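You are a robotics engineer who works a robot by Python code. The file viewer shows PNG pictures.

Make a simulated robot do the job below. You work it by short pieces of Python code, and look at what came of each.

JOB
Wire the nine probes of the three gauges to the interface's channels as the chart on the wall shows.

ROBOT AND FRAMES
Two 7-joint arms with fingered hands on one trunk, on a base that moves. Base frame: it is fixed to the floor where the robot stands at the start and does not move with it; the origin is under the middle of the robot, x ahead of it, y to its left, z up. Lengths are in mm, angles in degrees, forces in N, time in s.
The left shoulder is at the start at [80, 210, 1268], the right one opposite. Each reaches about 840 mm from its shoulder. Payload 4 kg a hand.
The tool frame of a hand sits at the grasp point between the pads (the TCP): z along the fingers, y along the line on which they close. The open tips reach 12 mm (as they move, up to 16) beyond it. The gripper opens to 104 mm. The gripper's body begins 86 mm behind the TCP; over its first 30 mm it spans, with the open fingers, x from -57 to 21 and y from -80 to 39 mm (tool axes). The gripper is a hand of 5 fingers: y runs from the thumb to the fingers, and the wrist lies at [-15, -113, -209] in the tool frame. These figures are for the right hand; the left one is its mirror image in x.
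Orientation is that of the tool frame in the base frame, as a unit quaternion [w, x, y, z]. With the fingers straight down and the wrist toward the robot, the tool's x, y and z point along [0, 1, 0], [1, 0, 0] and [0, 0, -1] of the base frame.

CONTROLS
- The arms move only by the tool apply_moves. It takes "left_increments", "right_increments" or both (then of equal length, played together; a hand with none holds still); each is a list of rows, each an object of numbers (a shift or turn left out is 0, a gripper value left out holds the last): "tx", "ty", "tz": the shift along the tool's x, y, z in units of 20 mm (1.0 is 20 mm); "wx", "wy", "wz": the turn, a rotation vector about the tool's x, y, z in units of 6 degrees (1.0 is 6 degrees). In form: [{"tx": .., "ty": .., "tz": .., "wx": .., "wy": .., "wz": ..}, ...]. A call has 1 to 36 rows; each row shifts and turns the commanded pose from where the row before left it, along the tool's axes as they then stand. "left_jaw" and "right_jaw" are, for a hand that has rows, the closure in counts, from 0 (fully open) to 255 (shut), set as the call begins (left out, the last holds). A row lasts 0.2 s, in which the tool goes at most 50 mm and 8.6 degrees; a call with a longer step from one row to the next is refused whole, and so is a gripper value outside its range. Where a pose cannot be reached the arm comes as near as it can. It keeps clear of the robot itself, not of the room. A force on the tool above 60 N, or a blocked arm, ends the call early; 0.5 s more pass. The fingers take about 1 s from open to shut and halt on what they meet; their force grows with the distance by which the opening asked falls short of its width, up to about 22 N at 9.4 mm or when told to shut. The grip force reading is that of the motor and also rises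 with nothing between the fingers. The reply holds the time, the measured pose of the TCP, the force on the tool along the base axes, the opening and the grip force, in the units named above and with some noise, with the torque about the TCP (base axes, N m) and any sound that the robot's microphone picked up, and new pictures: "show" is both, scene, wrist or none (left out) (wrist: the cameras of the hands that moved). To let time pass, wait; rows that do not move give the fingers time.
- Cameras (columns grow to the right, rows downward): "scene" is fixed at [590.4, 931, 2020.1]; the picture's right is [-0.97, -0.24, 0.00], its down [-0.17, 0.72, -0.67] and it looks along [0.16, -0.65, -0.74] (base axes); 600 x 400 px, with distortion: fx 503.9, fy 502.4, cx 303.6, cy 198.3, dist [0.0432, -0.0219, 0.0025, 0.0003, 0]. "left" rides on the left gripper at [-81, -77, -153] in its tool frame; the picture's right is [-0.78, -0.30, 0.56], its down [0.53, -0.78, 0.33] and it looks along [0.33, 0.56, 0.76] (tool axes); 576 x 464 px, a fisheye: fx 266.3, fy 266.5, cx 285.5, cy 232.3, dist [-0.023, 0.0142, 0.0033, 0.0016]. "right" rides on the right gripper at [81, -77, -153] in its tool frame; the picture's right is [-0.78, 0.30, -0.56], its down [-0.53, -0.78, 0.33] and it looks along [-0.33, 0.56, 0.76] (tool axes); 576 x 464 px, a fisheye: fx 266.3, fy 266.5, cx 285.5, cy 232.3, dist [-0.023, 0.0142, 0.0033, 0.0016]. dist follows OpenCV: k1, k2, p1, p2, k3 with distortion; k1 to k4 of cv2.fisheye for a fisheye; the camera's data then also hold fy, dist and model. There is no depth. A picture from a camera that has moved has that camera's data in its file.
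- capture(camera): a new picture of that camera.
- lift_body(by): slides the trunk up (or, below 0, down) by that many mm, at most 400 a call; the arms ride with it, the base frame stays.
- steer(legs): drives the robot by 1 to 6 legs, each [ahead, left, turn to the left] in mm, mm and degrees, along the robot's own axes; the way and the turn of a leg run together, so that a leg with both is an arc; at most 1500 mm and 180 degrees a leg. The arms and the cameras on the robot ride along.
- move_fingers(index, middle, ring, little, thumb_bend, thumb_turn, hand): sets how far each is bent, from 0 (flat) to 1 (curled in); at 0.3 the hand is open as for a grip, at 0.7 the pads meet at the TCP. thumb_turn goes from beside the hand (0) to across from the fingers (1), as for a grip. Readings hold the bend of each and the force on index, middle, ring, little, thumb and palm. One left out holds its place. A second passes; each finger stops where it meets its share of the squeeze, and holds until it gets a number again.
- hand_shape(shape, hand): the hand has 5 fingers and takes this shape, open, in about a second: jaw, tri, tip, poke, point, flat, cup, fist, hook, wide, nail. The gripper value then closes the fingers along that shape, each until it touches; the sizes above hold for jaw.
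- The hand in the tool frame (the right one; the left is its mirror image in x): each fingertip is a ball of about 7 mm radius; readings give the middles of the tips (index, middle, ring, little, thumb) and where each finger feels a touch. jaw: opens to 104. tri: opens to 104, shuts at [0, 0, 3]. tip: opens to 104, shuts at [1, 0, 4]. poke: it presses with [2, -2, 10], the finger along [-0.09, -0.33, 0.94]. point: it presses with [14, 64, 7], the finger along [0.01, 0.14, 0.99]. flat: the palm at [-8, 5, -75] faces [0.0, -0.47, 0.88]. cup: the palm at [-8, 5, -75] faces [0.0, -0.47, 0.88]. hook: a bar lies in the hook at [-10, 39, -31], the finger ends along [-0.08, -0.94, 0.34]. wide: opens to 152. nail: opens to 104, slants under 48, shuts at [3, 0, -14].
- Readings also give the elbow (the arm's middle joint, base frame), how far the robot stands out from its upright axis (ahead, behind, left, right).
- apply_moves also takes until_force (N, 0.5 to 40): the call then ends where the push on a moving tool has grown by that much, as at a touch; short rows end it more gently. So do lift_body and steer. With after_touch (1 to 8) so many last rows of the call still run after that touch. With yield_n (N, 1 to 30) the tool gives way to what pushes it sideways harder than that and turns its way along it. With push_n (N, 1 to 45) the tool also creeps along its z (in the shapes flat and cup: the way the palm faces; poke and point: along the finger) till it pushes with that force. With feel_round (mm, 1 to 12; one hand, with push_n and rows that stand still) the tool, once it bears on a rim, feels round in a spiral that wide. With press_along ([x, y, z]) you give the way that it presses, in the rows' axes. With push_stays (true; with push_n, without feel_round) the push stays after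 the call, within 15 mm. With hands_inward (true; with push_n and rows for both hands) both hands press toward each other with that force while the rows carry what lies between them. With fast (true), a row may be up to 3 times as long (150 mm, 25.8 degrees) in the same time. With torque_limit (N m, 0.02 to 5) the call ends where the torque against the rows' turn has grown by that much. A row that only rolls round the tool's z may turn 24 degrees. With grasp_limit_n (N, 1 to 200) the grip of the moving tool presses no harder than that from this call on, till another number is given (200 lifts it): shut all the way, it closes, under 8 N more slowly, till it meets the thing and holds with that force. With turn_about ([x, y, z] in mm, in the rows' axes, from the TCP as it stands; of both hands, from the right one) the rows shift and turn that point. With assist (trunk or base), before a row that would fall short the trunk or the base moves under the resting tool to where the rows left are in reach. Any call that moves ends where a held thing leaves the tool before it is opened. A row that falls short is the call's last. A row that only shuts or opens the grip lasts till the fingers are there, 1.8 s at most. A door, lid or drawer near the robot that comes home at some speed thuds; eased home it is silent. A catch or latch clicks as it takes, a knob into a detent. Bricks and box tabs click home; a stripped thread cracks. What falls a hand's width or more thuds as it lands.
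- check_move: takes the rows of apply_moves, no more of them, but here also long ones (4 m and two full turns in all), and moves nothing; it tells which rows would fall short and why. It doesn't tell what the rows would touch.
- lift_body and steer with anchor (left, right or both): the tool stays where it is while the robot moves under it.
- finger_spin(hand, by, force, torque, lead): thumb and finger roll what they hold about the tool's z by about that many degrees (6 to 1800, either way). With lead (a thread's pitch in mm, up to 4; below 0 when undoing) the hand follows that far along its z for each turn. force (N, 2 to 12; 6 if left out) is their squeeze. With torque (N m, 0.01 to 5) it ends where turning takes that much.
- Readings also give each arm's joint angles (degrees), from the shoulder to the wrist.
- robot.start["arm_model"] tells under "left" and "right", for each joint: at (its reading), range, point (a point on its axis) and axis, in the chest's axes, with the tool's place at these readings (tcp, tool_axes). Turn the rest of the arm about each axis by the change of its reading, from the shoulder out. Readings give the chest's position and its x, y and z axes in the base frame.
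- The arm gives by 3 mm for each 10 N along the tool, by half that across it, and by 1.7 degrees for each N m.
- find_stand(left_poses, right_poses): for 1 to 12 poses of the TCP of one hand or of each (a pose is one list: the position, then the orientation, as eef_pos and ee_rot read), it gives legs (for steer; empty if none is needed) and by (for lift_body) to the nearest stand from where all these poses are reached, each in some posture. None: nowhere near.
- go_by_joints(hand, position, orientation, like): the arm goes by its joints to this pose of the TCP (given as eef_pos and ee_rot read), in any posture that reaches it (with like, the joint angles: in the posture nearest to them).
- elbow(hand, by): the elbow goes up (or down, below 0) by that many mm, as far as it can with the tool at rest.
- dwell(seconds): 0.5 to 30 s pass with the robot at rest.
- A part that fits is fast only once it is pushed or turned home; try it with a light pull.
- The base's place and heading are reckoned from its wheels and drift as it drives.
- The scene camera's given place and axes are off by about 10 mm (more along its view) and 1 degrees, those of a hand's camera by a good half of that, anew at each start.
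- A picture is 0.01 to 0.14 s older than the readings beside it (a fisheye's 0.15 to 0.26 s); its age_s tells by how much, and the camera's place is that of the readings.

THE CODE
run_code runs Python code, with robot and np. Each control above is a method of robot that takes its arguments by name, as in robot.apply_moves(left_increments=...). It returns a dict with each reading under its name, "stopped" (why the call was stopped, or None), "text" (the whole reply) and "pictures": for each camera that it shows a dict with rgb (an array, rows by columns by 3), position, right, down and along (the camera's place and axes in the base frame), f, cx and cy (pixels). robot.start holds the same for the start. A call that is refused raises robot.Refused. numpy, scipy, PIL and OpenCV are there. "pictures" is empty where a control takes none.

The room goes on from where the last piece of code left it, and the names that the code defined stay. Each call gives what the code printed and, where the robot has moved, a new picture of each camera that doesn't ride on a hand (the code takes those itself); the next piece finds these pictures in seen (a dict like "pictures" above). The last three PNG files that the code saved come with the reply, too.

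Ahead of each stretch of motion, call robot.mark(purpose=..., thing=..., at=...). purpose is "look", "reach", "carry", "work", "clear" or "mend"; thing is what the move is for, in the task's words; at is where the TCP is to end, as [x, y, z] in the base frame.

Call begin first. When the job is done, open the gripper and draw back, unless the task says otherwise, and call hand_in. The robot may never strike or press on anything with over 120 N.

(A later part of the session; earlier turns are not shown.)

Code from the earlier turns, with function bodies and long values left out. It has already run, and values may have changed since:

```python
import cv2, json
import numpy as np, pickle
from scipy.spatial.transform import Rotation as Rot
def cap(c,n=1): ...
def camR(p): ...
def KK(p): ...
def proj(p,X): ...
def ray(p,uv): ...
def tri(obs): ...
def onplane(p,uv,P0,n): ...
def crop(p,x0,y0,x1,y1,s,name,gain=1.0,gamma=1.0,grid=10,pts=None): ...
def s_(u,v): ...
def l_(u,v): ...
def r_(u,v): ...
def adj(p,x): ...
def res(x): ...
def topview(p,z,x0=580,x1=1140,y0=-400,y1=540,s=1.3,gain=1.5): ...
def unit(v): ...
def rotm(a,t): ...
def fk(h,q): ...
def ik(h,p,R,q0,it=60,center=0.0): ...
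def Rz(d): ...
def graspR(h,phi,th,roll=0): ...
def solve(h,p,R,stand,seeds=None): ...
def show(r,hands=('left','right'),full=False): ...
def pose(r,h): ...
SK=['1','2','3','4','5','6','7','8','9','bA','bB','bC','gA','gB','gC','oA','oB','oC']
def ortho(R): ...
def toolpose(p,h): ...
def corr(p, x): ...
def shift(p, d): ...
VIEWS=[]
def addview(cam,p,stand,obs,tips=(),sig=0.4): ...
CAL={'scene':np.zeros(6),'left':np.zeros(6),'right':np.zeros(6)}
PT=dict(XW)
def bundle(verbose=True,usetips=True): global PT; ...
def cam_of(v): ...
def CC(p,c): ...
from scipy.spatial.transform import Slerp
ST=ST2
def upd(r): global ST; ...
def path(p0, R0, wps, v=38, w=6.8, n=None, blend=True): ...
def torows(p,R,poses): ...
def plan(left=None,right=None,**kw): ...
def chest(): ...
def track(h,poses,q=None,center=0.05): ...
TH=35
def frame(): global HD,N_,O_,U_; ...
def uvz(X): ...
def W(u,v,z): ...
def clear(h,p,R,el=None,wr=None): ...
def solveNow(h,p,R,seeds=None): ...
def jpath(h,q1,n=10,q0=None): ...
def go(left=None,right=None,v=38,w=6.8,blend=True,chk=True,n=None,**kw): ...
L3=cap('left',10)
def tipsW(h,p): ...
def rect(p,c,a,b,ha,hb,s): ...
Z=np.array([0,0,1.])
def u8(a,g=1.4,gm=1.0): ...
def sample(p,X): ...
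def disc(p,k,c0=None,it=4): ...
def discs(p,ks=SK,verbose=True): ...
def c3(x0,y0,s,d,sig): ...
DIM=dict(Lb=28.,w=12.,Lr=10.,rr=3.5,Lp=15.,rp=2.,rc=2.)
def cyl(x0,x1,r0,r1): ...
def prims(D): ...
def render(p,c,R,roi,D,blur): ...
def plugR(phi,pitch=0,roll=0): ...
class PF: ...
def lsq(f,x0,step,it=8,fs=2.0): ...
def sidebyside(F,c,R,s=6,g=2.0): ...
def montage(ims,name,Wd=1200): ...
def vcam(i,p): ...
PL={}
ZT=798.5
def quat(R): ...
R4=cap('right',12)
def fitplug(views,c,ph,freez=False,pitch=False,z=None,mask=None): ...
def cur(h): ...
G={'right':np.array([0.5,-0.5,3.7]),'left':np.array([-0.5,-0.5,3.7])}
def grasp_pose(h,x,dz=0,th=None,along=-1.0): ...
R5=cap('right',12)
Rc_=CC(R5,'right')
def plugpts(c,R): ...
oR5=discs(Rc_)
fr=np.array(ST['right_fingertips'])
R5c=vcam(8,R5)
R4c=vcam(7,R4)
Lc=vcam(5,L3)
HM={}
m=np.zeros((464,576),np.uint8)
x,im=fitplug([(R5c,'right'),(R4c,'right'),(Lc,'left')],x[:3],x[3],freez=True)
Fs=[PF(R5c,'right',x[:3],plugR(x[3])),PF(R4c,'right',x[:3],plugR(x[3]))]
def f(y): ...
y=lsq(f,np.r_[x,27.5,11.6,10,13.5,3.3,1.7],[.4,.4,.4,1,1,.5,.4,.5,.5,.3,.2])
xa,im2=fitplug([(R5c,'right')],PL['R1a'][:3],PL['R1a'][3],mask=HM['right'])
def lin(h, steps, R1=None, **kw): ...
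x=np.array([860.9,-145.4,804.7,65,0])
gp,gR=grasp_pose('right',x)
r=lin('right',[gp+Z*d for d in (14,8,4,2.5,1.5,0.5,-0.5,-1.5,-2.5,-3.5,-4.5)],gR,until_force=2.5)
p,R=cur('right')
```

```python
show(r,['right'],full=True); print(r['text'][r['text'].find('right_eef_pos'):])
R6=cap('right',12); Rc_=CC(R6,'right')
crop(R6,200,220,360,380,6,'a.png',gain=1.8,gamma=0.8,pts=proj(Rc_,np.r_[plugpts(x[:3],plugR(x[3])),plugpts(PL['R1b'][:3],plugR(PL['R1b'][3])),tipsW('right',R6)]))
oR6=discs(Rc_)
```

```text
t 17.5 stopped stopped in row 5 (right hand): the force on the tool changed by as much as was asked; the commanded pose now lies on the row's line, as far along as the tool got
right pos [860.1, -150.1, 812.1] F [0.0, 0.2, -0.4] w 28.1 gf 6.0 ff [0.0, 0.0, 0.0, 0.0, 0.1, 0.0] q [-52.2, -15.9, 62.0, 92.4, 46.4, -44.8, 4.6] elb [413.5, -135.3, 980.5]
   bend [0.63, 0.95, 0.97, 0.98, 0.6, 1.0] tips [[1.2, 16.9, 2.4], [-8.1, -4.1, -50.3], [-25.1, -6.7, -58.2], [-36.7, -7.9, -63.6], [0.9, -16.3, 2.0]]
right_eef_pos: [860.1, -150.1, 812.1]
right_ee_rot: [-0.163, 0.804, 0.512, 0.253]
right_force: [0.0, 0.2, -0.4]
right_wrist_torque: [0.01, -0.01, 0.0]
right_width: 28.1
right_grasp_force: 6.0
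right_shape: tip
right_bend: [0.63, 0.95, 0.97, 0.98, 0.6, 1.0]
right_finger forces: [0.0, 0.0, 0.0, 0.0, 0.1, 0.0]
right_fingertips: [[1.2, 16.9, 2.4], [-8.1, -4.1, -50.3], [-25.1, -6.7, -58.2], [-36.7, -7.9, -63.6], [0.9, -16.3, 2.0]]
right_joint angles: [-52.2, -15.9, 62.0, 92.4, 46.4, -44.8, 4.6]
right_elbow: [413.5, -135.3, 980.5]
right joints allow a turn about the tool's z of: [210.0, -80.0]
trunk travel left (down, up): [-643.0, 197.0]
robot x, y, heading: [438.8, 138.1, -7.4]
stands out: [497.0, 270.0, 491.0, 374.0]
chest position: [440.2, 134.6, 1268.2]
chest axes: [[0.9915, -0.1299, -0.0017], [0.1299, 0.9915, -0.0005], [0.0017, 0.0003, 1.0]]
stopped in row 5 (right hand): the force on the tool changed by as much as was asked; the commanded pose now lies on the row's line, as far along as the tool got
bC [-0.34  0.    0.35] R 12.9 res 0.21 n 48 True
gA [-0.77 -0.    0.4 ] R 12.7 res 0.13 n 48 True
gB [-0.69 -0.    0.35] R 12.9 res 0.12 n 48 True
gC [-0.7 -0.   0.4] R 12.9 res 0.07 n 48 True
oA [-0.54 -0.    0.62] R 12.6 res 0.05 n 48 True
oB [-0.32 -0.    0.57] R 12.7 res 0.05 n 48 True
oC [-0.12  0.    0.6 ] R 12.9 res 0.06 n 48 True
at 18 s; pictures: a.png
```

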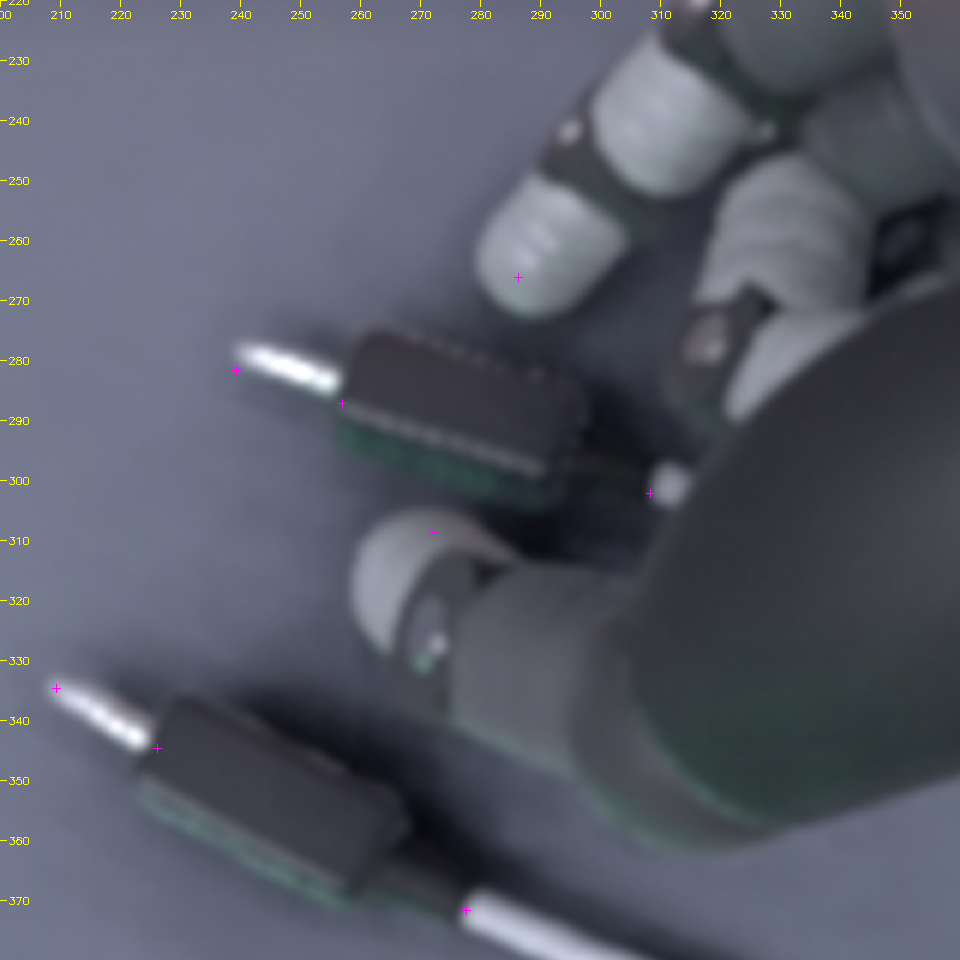

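```python
addview('right',R6,1,oR6); bundle(verbose=False); frame()
R6c=vcam(9,R6); R5c=vcam(8,R5); R4c=vcam(7,R4); Lc=vcam(5,L3); print([v['e'][3:] for v in VIEWS[-3:]])
ims=[]
for p in (R6c,R5c,R4c):
    a=rect(p,PT['oB']-Z*10,-U_,-Z,80,45,4); ims.append(u8(a,1.6))
    prof=a[:,200:440,0].mean(1); zz=PT['oB'][2]-10-(np.arange(len(prof))-180)/4; g=np.gradient(prof); k=(zz<805)&(zz>790); print('bottom',zz[k][np.argmin(g[k])],PT['oB'][2])
montage(ims,'a.png')
print(tri([(R4c,(76+353/2.6,64+682/2.6)),(R5c,(200+110/6,220+730/6)),(R6c,(200+50/6,220+684/6)),(Lc,(176+601/3,482/3))]))
print(tri([(R4c,(76+453/2.6,64+731/2.6)),(R5c,(200+497/6,220+928/6)),(R6c,(200+467/6,220+908/6)),(Lc,(176+646/3,462/3))]))
```

```text
[array([ 0.25, -0.33, -0.21]), array([ 0.13, -0.31,  0.43]), array([-0.15,  0.19, -0.03])]
bottom 803.1262632602529 842.1262632602529
bottom 804.3762632602529 842.1262632602529
bottom 803.6262632602529 842.1262632602529
(array([834.79, -97.14, 804.86]), [array([-0.5, -0.7]), array([ 0.46, -0.36]), array([0.41, 0.38]), array([0.31, 0.21])])
(array([ 805.01, -139.3 ,  807.27]), [array([0.29, 0.36]), array([-0.07, -0.51]), array([-0.52,  1.24]), array([-0.3 , -0.19])])
at 18 s; pictures: a.png
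```

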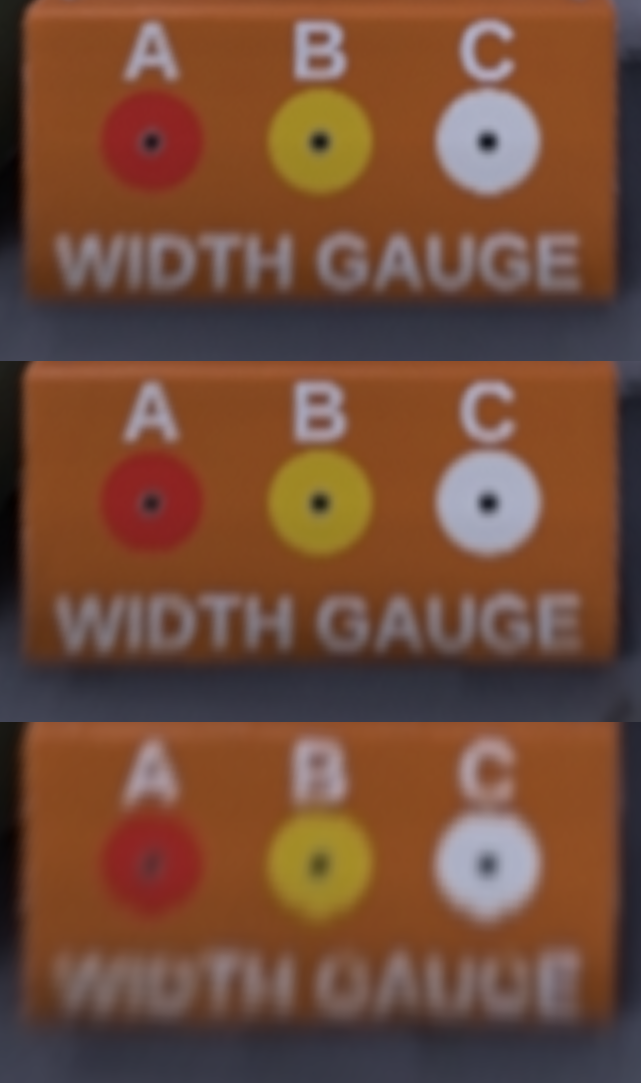

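```python
ZT=800.; ZP=806.
r=upd(robot.apply_moves(right_increments=[{}],right_jaw=255)); show(r,['right'],full=True); print(r['text'][r['text'].find('right_eef_pos'):][:900])
R7=cap('right',12); R7c=CC(R7,'right'); print(cur('right')[0])
crop(R7,200,220,360,380,6,'a.png',gain=1.8,gamma=0.8,pts=proj(R7c,np.r_[plugpts(x[:3],plugR(x[3])),tipsW('right',R7)]))
```

```text
t 19.0 stopped None
right pos [859.9, -149.4, 812.7] F [0.1, -0.9, 0.6] w 18.8 gf 0.2 ff [0.0, 0.0, 0.0, 0.0, 1.1, 0.1] q [-52.1, -15.9, 62.0, 92.6, 46.3, -44.9, 4.7] elb [413.5, -135.3, 980.5]
   bend [0.63, 0.93, 0.95, 0.96, 0.62, 1.0] tips [[-0.5, 15.5, 3.9], [-9.2, -4.8, -47.1], [-24.7, -7.4, -55.6], [-35.4, -7.8, -62.0], [0.3, -17.3, 1.6]]
right_eef_pos: [859.9, -149.4, 812.7]
right_ee_rot: [-0.162, 0.804, 0.513, 0.253]
right_force: [0.1, -0.9, 0.6]
right_mean force: [-0.15, -0.2, 0.71]
right_wrist_torque: [0.04, 0.02, 0.0]
right_width: 18.8
right_grasp_force: 0.2
right_shape: tip
right_bend: [0.63, 0.93, 0.95, 0.96, 0.62, 1.0]
right_finger forces: [0.0, 0.0, 0.0, 0.0, 1.1, 0.1]
right_fingertips: [[-0.5, 15.5, 3.9], [-9.2, -4.8, -47.1], [-24.7, -7.4, -55.6], [-35.4, -7.8, -62.0], [0.3, -17.3, 1.6]]
right_touch: [-, -, -, -, [-4.9, -18.2, 11.4]]
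right_joint angles: [-52.1, -15.9, 62.0, 92.6, 46.3, -44.9, 4.7]
right_elbow: [413.5, -135.3, 980.5]
right joints allow a turn about the tool's z of: [210.0, -80.0]
trunk travel left (down, up): [-643.0, 197.0]
robot x, y, heading: [438.8, 138.1, -7.4]
stands out: [496.0, 270.0, 492.0, 374.0]
chest position: [440.0, 134.7, 1268.3]
chest axes: [[0.9915, -0.1299, -0.0015], [0.1299, 0.
[ 860.96 -150.33  812.6 ]
at 19 s; pictures: scene, a.png
```

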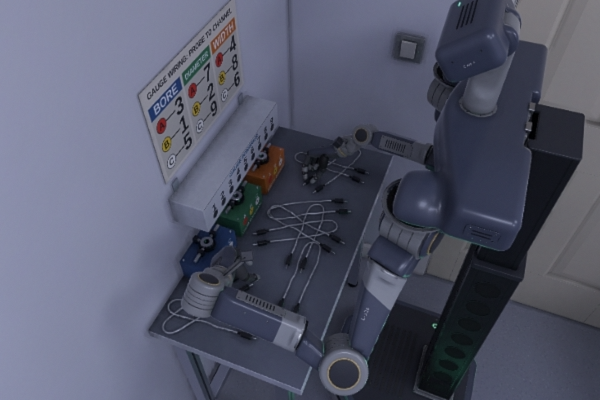

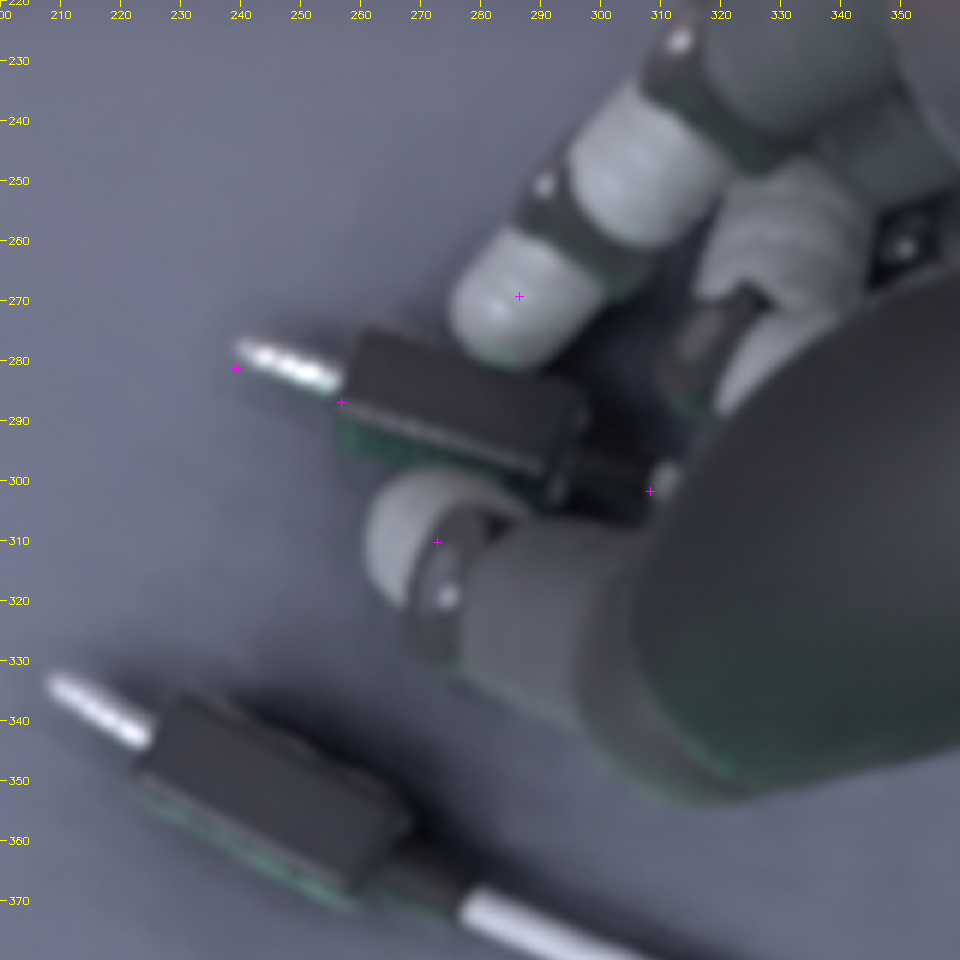

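```python
r=upd(robot.dwell(seconds=0.5)); show(r,['right'],full=True); print(r.get('right_touch'),r.get('right_mean force'))
R7=cap('right',6); R7c=CC(R7,'right'); print(cur('right')[0])
crop(R7,200,220,360,380,6,'a.png',gain=1.8,gamma=0.8,pts=proj(R7c,np.r_[plugpts(x[:3],plugR(x[3])),tipsW('right',R7)]))
```

```text
t 19.8 stopped None
right pos [860.2, -149.6, 812.3] F [0.2, 0.1, 0.0] w 11.2 gf 9.8 ff [14.5, 0.0, 0.0, 0.1, 14.9, 0.0] q [-52.2, -15.9, 62.0, 92.5, 46.3, -44.8, 4.6] elb [413.5, -135.3, 980.5]
   bend [0.69, 0.95, 0.97, 0.98, 0.65, 1.0] tips [[1.7, 9.0, 3.4], [-9.1, -3.9, -49.6], [-25.4, -7.6, -58.2], [-35.7, -8.9, -65.7], [0.4, -13.0, 2.6]]
[[0.8, 5.3, 3.0], None, None, None, [0.0, -8.2, 3.3]] [-0.18, 0.17, 0.99]
[ 861.29 -150.23  812.21]
at 20 s; pictures: scene, a.png
```

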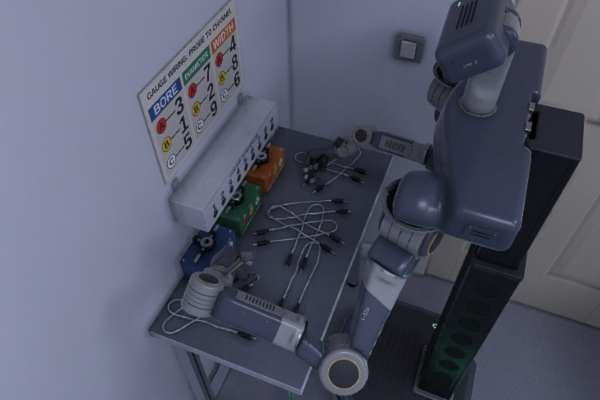

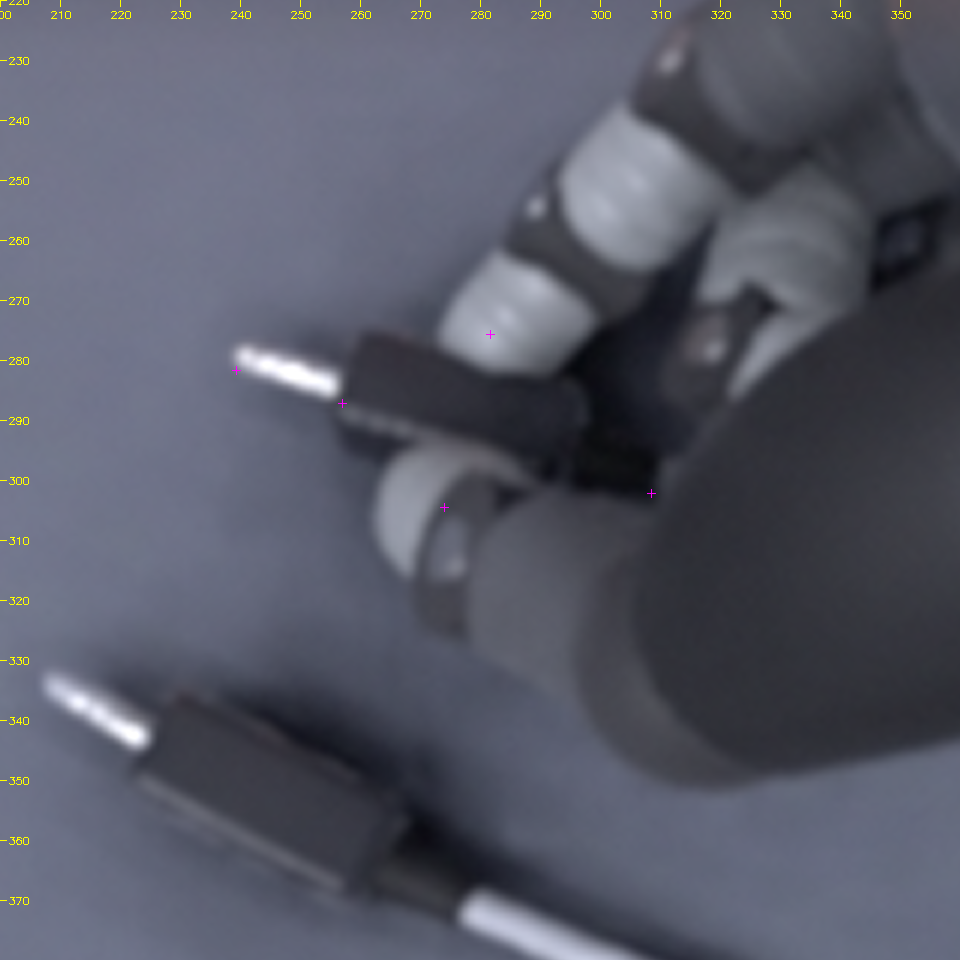

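```python
m=np.zeros((464,576),np.uint8); cv2.fillPoly(m,[np.array([(260,305),(263,297),(270,292),(280,293),(290,298),(304,299),(310,296),(308,285),(311,268),(300,274),(294,284),(278,284),(270,277),(274,266),(290,236),(315,205),(360,180),(576,180),(576,464),(440,464),(395,345),(320,356),(266,328)])],1); HM['rightC']=m>0
xg,im=fitplug([(R7c,'right')],[862.5,-146,806],65,mask=HM['rightC']); print(xg); montage([im],'a.png')
tp,tR=toolpose(R7,'right'); cT=tR.T@(xg[:3]-tp); RT=tR.T@plugR(xg[3]); print('plug in tool',cT,RT[:,0])
HOLD={'right':(cT,RT)}
LT=DIM['Lb']/2+DIM['Lp']
def ins_pose(h,k,gap,roll=0,off=(0,0)):
    # tool pose that puts the pin tip 'gap' mm before socket k
    cT,RT=HOLD[h]; Rp=rotm(N_,np.radians(roll)*(1 if h=='right' else -1))@plugR(HD); R=Rp@RT.T
    c=PT[k]+off[0]*U_+off[1]*Z-N_*(gap+LT); return c-R@cT,R
ip,iR=ins_pose('right','oA',14)
def preview(h,wps,**kw):
    Ps,inc=plan(**{h:wps},**kw)
    for (p,R),(q,e,el,wr) in zip(Ps[h],track(h,Ps[h])): print(uvz(p)[0].round(),q.round(),round(e,1),el.round(),clear(h,p,R,el,wr))
    print(robot.check_move(**inc)['text'][:300])
wps=[(tp+[0,0,22],tR),((tp+ip)/2-N_*12+Z*18,graspR('right',25,TH)),(ip,iR)]
preview('right',wps,v=25); print(clear('right',*ins_pose('right','oA',-13.5)))
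```

```text
[ 860.96 -145.91  806.     62.47    0.  ]
plug in tool [-0.48 -2.12  7.25] [0.82 0.04 0.57]
[-213.  103.  825.] [-50. -14.  63.  94.  44. -48.   5.] 0.0 [ 418. -127.  979.] (29, 'table', 5)
[-213.  102.  836.] [-47. -14.  58.  97.  41. -48.  10.] 0.0 [ 414. -124.  980.] (40, 'table', 5)
[-210.  101.  840.] [-41. -16.  49. 101.  31. -44.  24.] 0.0 [ 403. -125.  983.] (44, 'table', 5)
[-205.   99.  844.] [-36. -16.  40. 103.  18. -42.  39.] 0.0 [ 398. -120.  984.] (48, 'table', 5)
[-198.   97.  846.] [-31. -15.  31. 104.   4. -42.  55.] 0.0 [ 397. -115.  983.] (50, 'table', 5)
[-190.   93.  847.] [-28. -14.  23. 105. -10. -45.  70.] 0.0 [ 400. -109.  982.] (51, 'table', 5)
[-182.   89.  848.] [-25. -12.  15. 104. -22. -49.  84.] 0.0 [ 409. -105.  979.] (52, 'table', 5)
[-175.   85.  848.] [-25. -10.  10. 102. -32. -55.  96.] 0.0 [ 421. -102.  976.] (52, 'table', 5)
[-168.   78.  848.] [-25.  -6.   6. 100. -38. -62. 106.] 0.0 [439. -98. 972.] (52, 'table', 5)
[-160.   70.  848.] [-26.  -1.   3.  96. -43. -69. 114.] 0.0 [463. -93. 969.] (52, 'table', 5)
[-152.   60.  848.] [-27.   4.   2.  91. -46. -76. 121.] 0.0 [489. -84. 967.] (52, 'table', 5)
[-144.   50.  848.] [-29.   9.   1.  85. -48. -81. 126.] 0.0 [513. -75. 969.] (52, 'table', 5)
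[-140.   45.  848.] [-31.  12.   2.  82. -49. -84. 129.] 0.0 [526. -68. 970.] (48, 'iface', 15)
every row is in reach
right fingertips at the last pose, as now bent (base frame): [[928.0, -95.0, 846.0], [890.0, -78.0, 885.0], [873.0, -73.0, 882.0], [860.0, -72.0, 882.0], [928.0, -72.0, 848.0]]
(21, 'iface', 15)
at 20 s; pictures: scene, a.png
```

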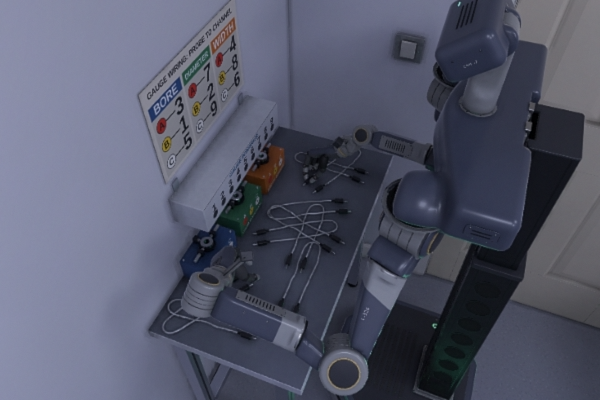

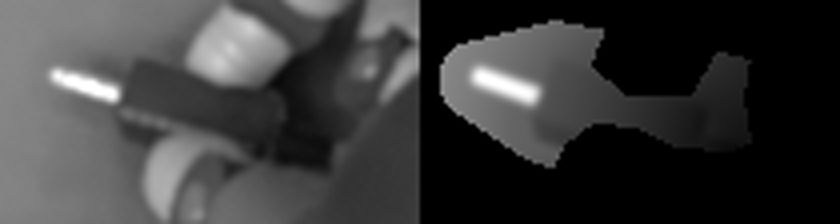

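```python
ip,iR=ins_pose('right','oB',14)
wps=[(tp+[0,0,22],tR),((tp+ip)/2-N_*8+Z*18,graspR('right',27,TH)),(ip,iR)]
robot.mark(purpose='carry',thing='plug to width gauge probe B',at=ins_pose('right','oB',-13.5)[0].tolist())
r=go(right=wps,v=25); show(r,['right'],full=True); print(r.get('right_touch'))
R8=cap('right',12); R8c=CC(R8,'right'); L8=cap('left',12); L8c=CC(L8,'left')
def heldW(h,p): tp,tR=toolpose(p,h); return tp+tR@HOLD[h][0],tR@HOLD[h][1]
c,R=heldW('right',R8)
crop(R8,170,200,350,360,6,'a.png',gain=1.8,gamma=0.8,pts=proj(R8c,np.r_[plugpts(c,R),[PT[k] for k in SK]]))
crop(L8,290,80,470,200,6,'b.png',gain=1.6,gamma=0.8,pts=proj(L8c,np.r_[plugpts(c,R)[:1],[PT[k] for k in SK]]))
crop(R8,0,64,576,464,2,'c.png',gain=1.6,gamma=0.8,grid=20)
```

```text
t 22.9 stopped None
right pos [922.2, -125.6, 849.8] F [0.1, 0.3, 1.3] w 10.7 gf 9.5 ff [8.3, 0.0, 0.1, 0.0, 8.2, 0.0] q [-31.7, 7.4, 10.7, 87.4, -48.1, -78.3, 123.3] elb [505.0, -73.7, 969.4]
   err right [-0.33  0.05  1.02] [-0.02 -0.45  0.26] rows 13
t 22.9 stopped None
right pos [922.2, -125.6, 849.8] F [0.1, 0.3, 1.3] w 10.7 gf 9.5 ff [8.3, 0.0, 0.1, 0.0, 8.2, 0.0] q [-31.7, 7.4, 10.7, 87.4, -48.1, -78.3, 123.3] elb [505.0, -73.7, 969.4]
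   bend [0.67, 1.0, 1.0, 1.0, 0.65, 1.0] tips [[1.0, 9.7, 4.3], [-8.6, -2.6, -59.2], [-25.1, -3.3, -66.7], [-37.1, -5.3, -70.9], [-0.4, -11.9, 2.4]]
[[1.3, 6.2, 3.0], None, None, None, [0.1, -6.8, 1.7]]
at 26 s; pictures: scene, a.png, b.png, c.png
```

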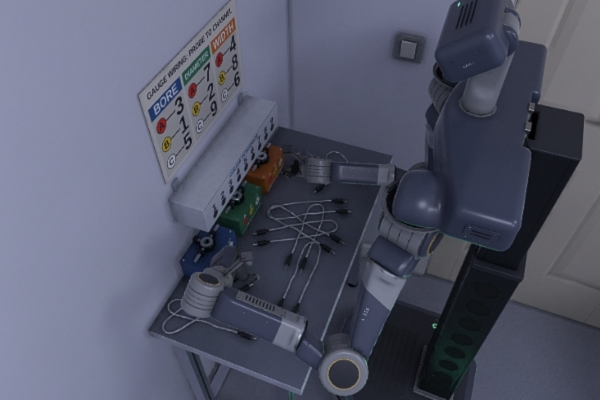

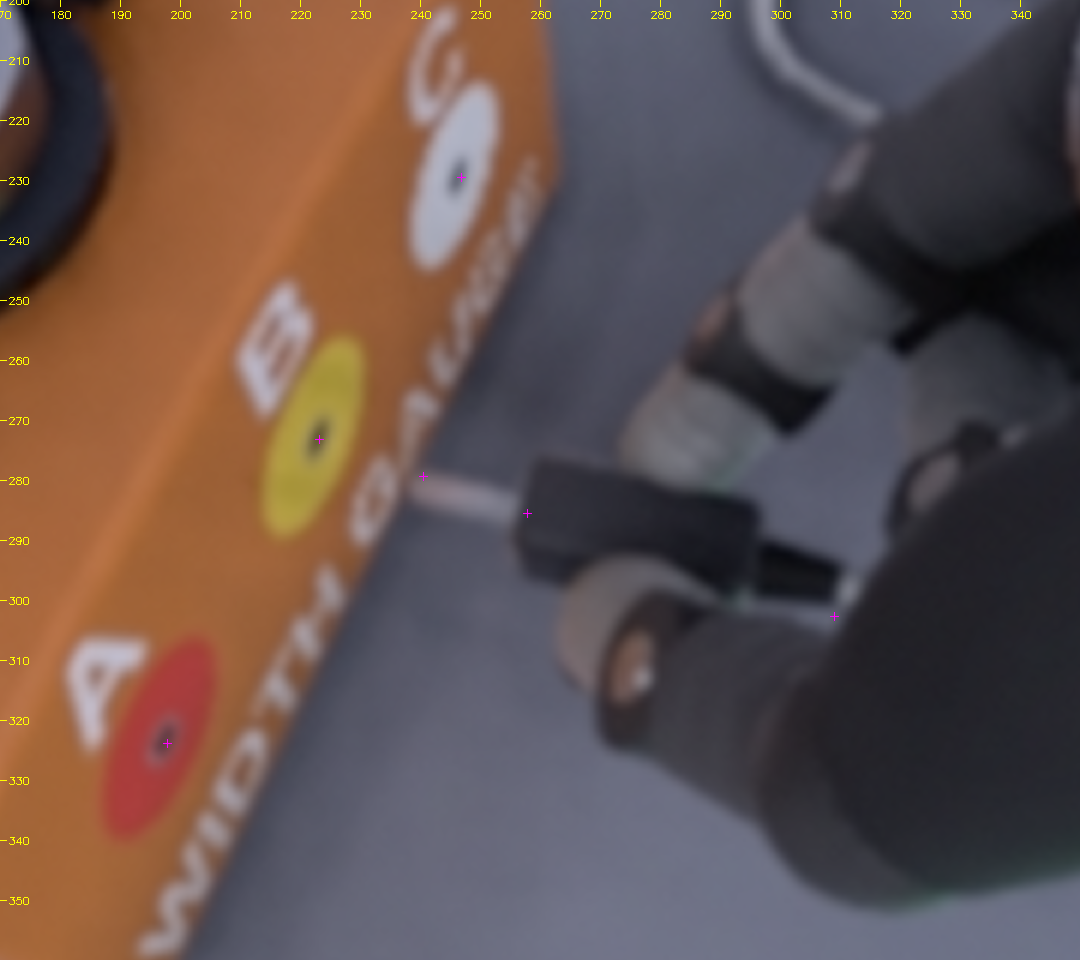

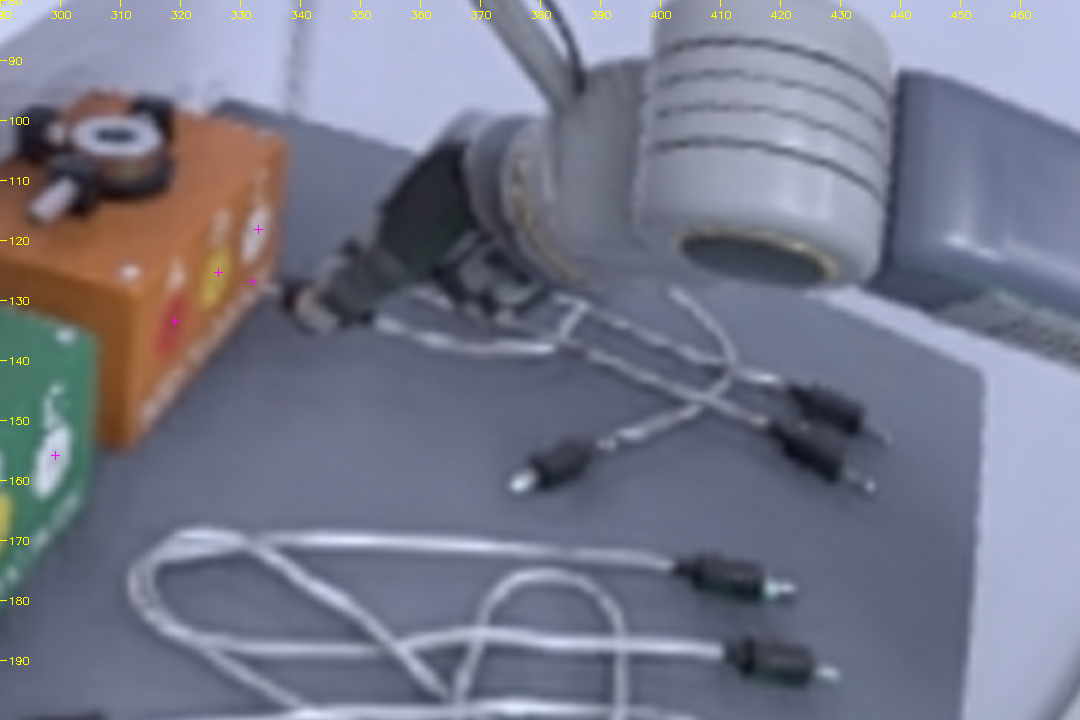

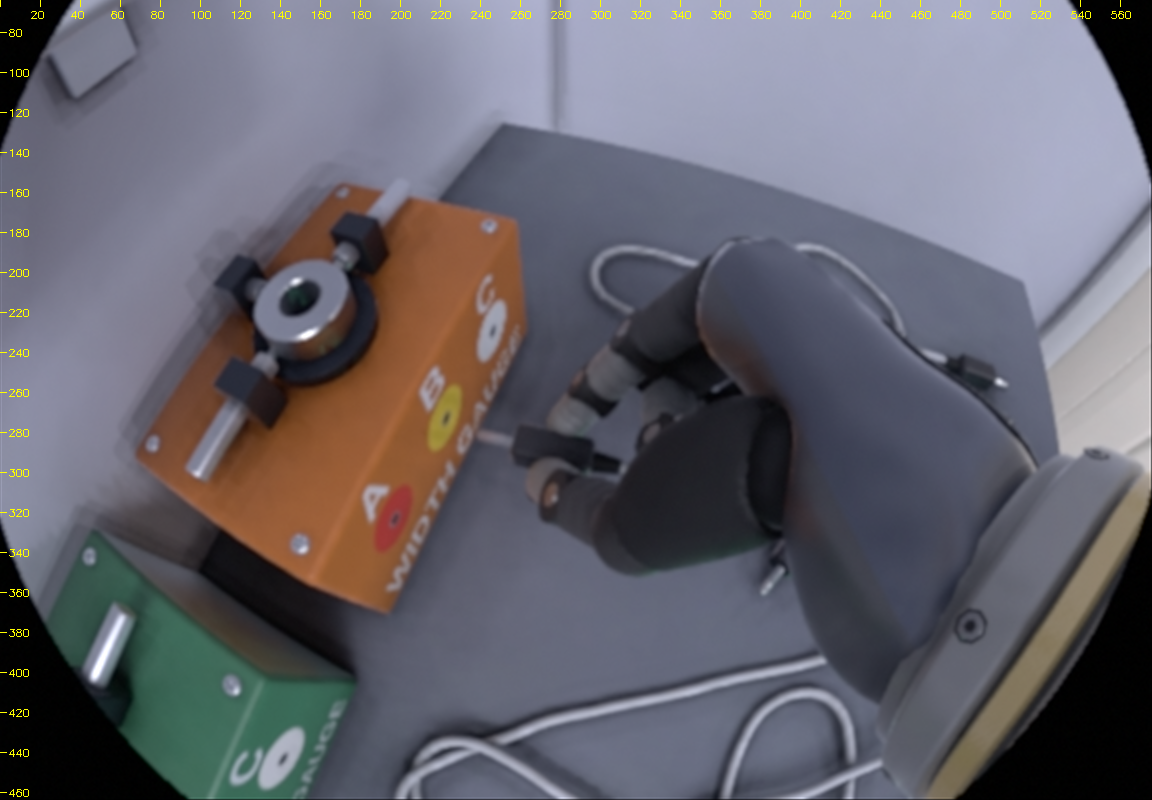

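```python
oR8=discs(R8c,['oA','oB','oC','gC'])
m=np.zeros((464,576),np.uint8); cv2.fillPoly(m,[np.array([(260,305),(263,297),(270,291),(280,292),(290,297),(296,301),(308,301),(313,295),(316,285),(322,268),(300,274),(294,283),(278,282),(271,277),(274,266),(290,236),(315,205),(360,180),(576,180),(576,464),(440,464),(395,345),(320,356),(266,328)])],1); HM['rightC']=m>0
def unrot(p,c,R,s=8,ha=42,hb=16,g=1.8):
    return u8(rect(p,c,-R[:,0],R[:,1],ha,hb,s),g,0.8)
def ticks(o,s=8,ha=42,hb=16):
    o=o.copy()
    for a in range(-40,41,5): cv2.line(o,((ha-a)*s,0),((ha-a)*s,8),(255,255,0),1); cv2.putText(o,str(a),((ha-a)*s-8,20),0,0.35,(255,255,0),1)
    for b in range(-15,16,5): cv2.line(o,(0,(hb+b)*s),(8,(hb+b)*s),(255,255,0),1)
    for a in range(0,2*ha*s,16): o[hb*s,a:a+4]=(255,0,255)
    return o
c7,R7_=heldW('right',R7)
montage([ticks(unrot(R6c,c7,R7_,s=12),12),ticks(unrot(R7c,c7,R7_,s=12),12),ticks(unrot(R8c,c,R,s=12),12)],'a.png')
```

```text
oA [0.19 0.   2.  ] R 12.4 res 0.08 n 48 True
oB [0.75 0.   1.6 ] R 12.7 res 0.17 n 48 True
oC [ 1.15 -0.    2.22] R 12.7 res 0.19 n 48 True
gC [-0.75  0.    0.75] R 12.8 res 0.09 n 48 True
at 26 s; pictures: a.png
```

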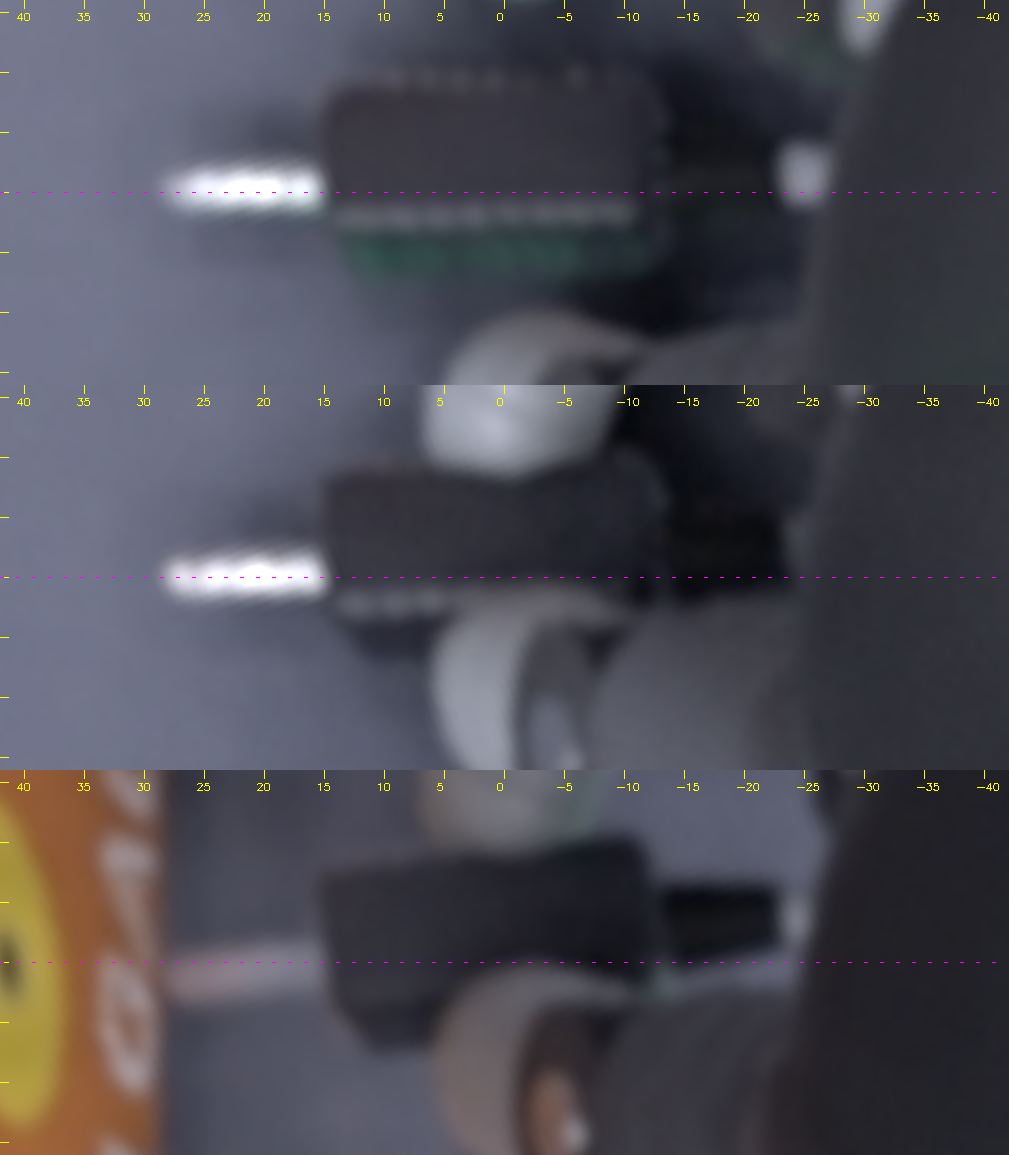

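```python
DIM.update(Lb=27.,w=12.6,Lr=10.5,Lp=13.5,rr=3.4,rp=1.9,rc=1.9)
F=PF(R8c,'right',c,R,mask=HM['rightC']|(R8['rgb'][...,0]>1.25*R8['rgb'][...,2]),margin=5)
def pp(y): return c+R@y[:3],R@plugR(y[3],y[4],y[5])
def f(y,free,y0):
    w=y0.copy(); w[free]=y; return F.res(*pp(w),dict(DIM,Lb=w[6],w=w[7],Lr=w[8]))
y0=np.array([0.5,-1,0,5,0,0,27,12.6,10.5]); st=np.array([.4,.4,.6,1,2,2,.4,.4,.4])
for free in ([0,1,3],[0,1,3,6,7,8],[0,1,3,4,5,6,7,8],[0,1,2,3,4,5]):
    y=y0.copy(); y[free]=lsq(lambda z:f(z,free,y0),y0[free],st[free],it=12); print(y,(f(y[free],free,y0)**2).mean())
    if len(free)==3: y0=y
montage([sidebyside(F,*pp(y0),s=6)],'a.png')
```

```text
[ 0.07 -1.29  0.    5.76  0.    0.   27.   12.6  10.5 ] 1.7177686251807127
[ 0.31 -1.34  0.    5.97  0.    0.   26.51 10.49 10.12] 1.4655139739660883
[ 0.33 -1.31  0.    5.21 -1.58 13.41 26.48  9.93 10.16] 1.459051299283217
[  1.23  -3.35  -5.03   6.93   2.19 -17.26  27.    12.6   10.5 ] 1.5073731573611333
at 26 s; pictures: a.png
```

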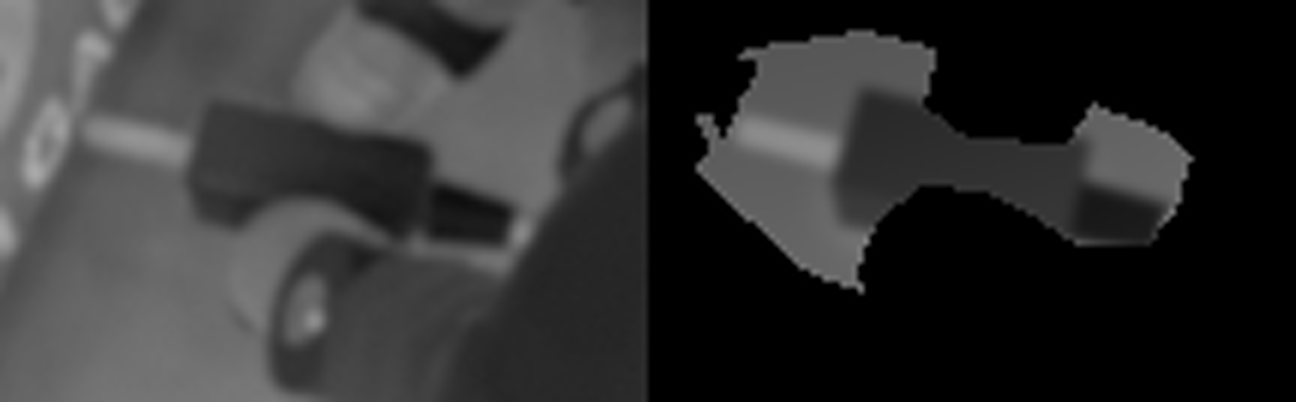

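```python
DIM.update(Lb=26.6,w=10.7,Lr=10.2,Lp=13.7); LT=DIM['Lb']/2+DIM['Lp']
c,R=pp(np.array([0.3,-1.32,0,5.9,0,0])); tp,tR=toolpose(R8,'right'); HOLD['right']=(tR.T@(c-tp),tR.T@R); print(HOLD['right'][0],HOLD['right'][1][:,0])
def tipnow(h,k):
    tp,tR=cur(h); cT,RT=HOLD[h]; t=tp+tR@(cT+RT[:,0]*LT); return uvz(t)[0]-uvz(PT[k])[0]
def feed(h,k,gaps,roll=0,off=(0,0),**kw):
    R1=ins_pose(h,k,0,roll,off)[1]
    r=lin(h,[ins_pose(h,k,g,roll,off)[0] for g in gaps],R1,**kw)
    print('   tip (u,gap,z)',tipnow(h,k),'F n,u,z',np.array(r[h+'_force'])@np.array([N_,U_,Z]).T, [l for l in r['text'].split('\n') if 'sound' in l or 'click' in l or 'hear' in l]); return r
robot.mark(purpose='work',thing='push the plug into width gauge probe B',at=ins_pose('right','oB',-13.7)[0].tolist())
r=feed('right','oB',[11,7,4,2,0.5,-1,-2.5,-4,-6,-8,-10,-12,-14],until_force=3)
R9=cap('right',10); R9c=CC(R9,'right'); c,R=heldW('right',R9)
crop(R9,190,220,350,340,7,'a.png',gain=1.8,gamma=0.8,pts=proj(R9c,np.r_[plugpts(c,R),[PT[k] for k in SK]]))
```

```text
[-0.28 -0.78  7.39] [ 0.82 -0.06  0.57]
t 28.2 stopped stopped in row 11 (right hand): the force on the tool changed by as much as was asked; the commanded pose now lies on the row's line, as far along as the tool got
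right pos [940.5, -126.4, 847.3] F [1.7, -0.6, -0.8] w 11.2 gf 16.5 ff [14.1, 0.0, 0.0, 0.0, 14.2, 0.0] q [-31.4, 14.4, 11.0, 79.7, -50.4, -82.5, 127.3] elb [540.2, -57.8, 974.6]
   tcp [ 941.37 -126.23  848.72] last aim [ 950.21 -128.76  848.34]
   tip (u,gap,z) [ 1.33 -4.86  0.14] F n,u,z [ 1.76 -0.38 -0.8 ] []
at 28 s; pictures: scene, a.png
```

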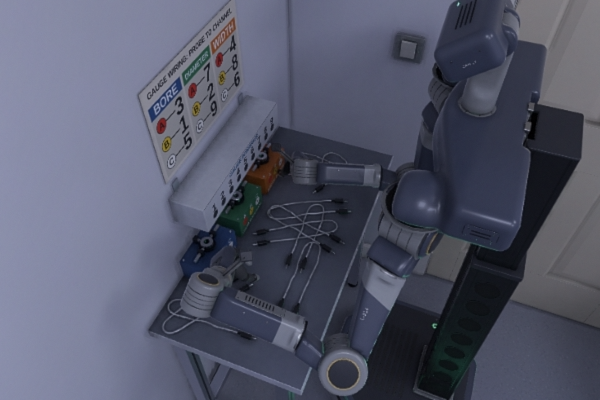

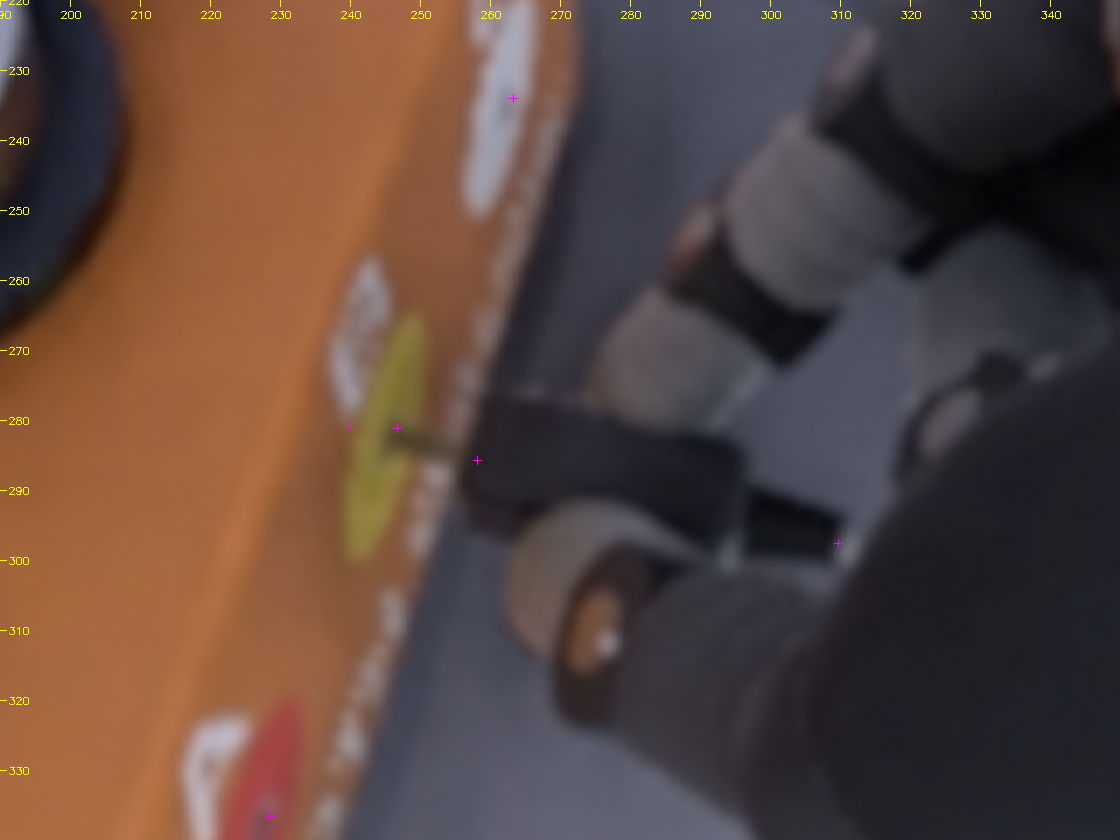

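```python
def push(h,k,ds,**kw):
    p,R=cur(h); r=lin(h,[p+N_*d for d in ds],None,**kw)
    print('   tip (u,gap,z)',tipnow(h,k),'F n,u,z',np.array(r[h+'_force'])@np.array([N_,U_,Z]).T); 
    t=r['text']; print('   ',t[t.find('chest axes'):].split('\n')[1:], r.get('sound')); return r
r=push('right','oB',np.arange(1.5,14,1.5),until_force=14)
R10=cap('right',10); Rc_=CC(R10,'right'); c,R=heldW('right',R10)
crop(R10,190,220,350,340,7,'a.png',gain=1.8,gamma=0.8,pts=proj(Rc_,np.r_[plugpts(c,R),[PT[k] for k in SK]]))
```

```text
t 30.4 stopped None
right pos [946.1, -128.3, 847.8] F [-11.8, 2.2, 1.5] w 9.4 gf 21.8 ff [19.6, 0.1, 0.1, 0.0, 20.8, 0.0] q [-30.6, 16.3, 11.2, 77.5, -50.5, -82.2, 126.8] elb [548.9, -55.9, 974.4]
   tcp [ 946.29 -129.23  848.16] last aim [ 954.77 -127.91  848.72]
   tip (u,gap,z) [ -1.3  -10.08  -0.64] F n,u,z [-11.98   0.72   1.5 ]
    [] None
at 30 s; pictures: scene, a.png
```

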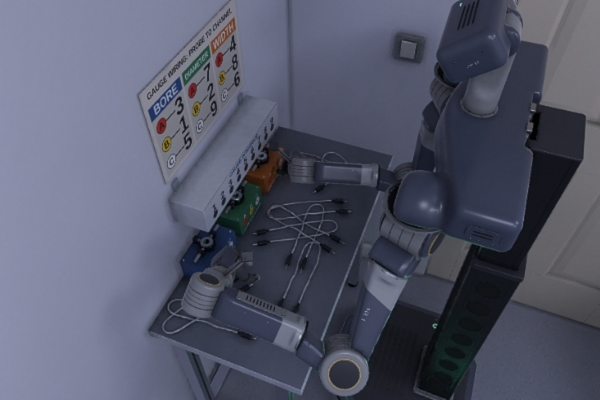

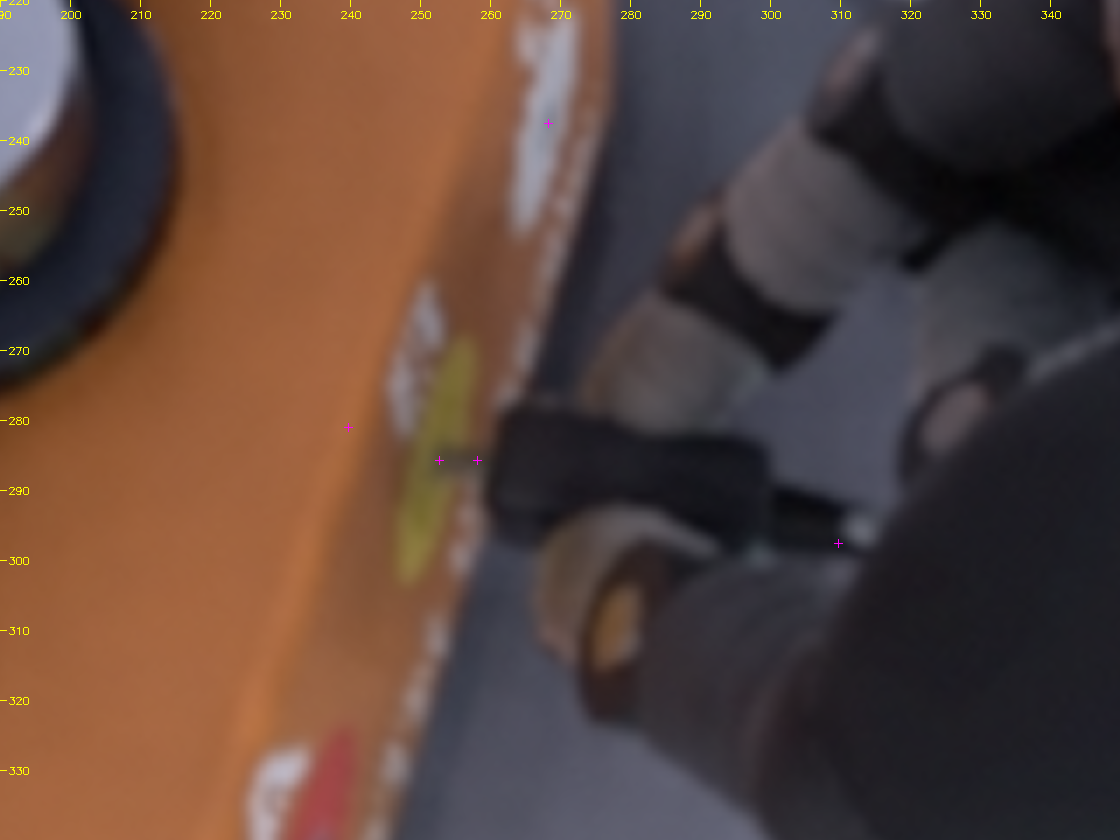

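```python
tp,tR=toolpose(R10,'right'); print(np.degrees(Rot.from_matrix(tR@ins_pose('right','oB',0)[1].T).as_rotvec())@np.array([N_,U_,Z]).T, r['right_wrist_torque'], r['right_fingertips'], r['right_touch'])
def sockview(p,k,s=12): return ticks(unrot(p,PT[k]-N_*DIM['Lb']/2,plugR(HD),s=s,g=2.2),s)
L10=cap('left',12); L10c=CC(L10,'left')
montage([sockview(R9c,'oB'),sockview(Rc_,'oB'),ticks(u8(rect(L10c,PT['oB']-N_*DIM['Lb']/2,-N_,-Z,42,16,12),1.8,0.8),12)],'a.png')
```

```text
[-0.05  0.85 -0.64] [0.0, 0.01, 0.02] [[2.0, 10.3, 3.0], [-8.0, -2.3, -59.1], [-25.1, -3.3, -66.7], [-37.1, -5.3, -70.9], [-1.7, -11.6, 2.6]] [[1.3, 5.4, 2.9], None, None, None, [-1.5, -7.4, 1.7]]
at 30 s; pictures: a.png
```

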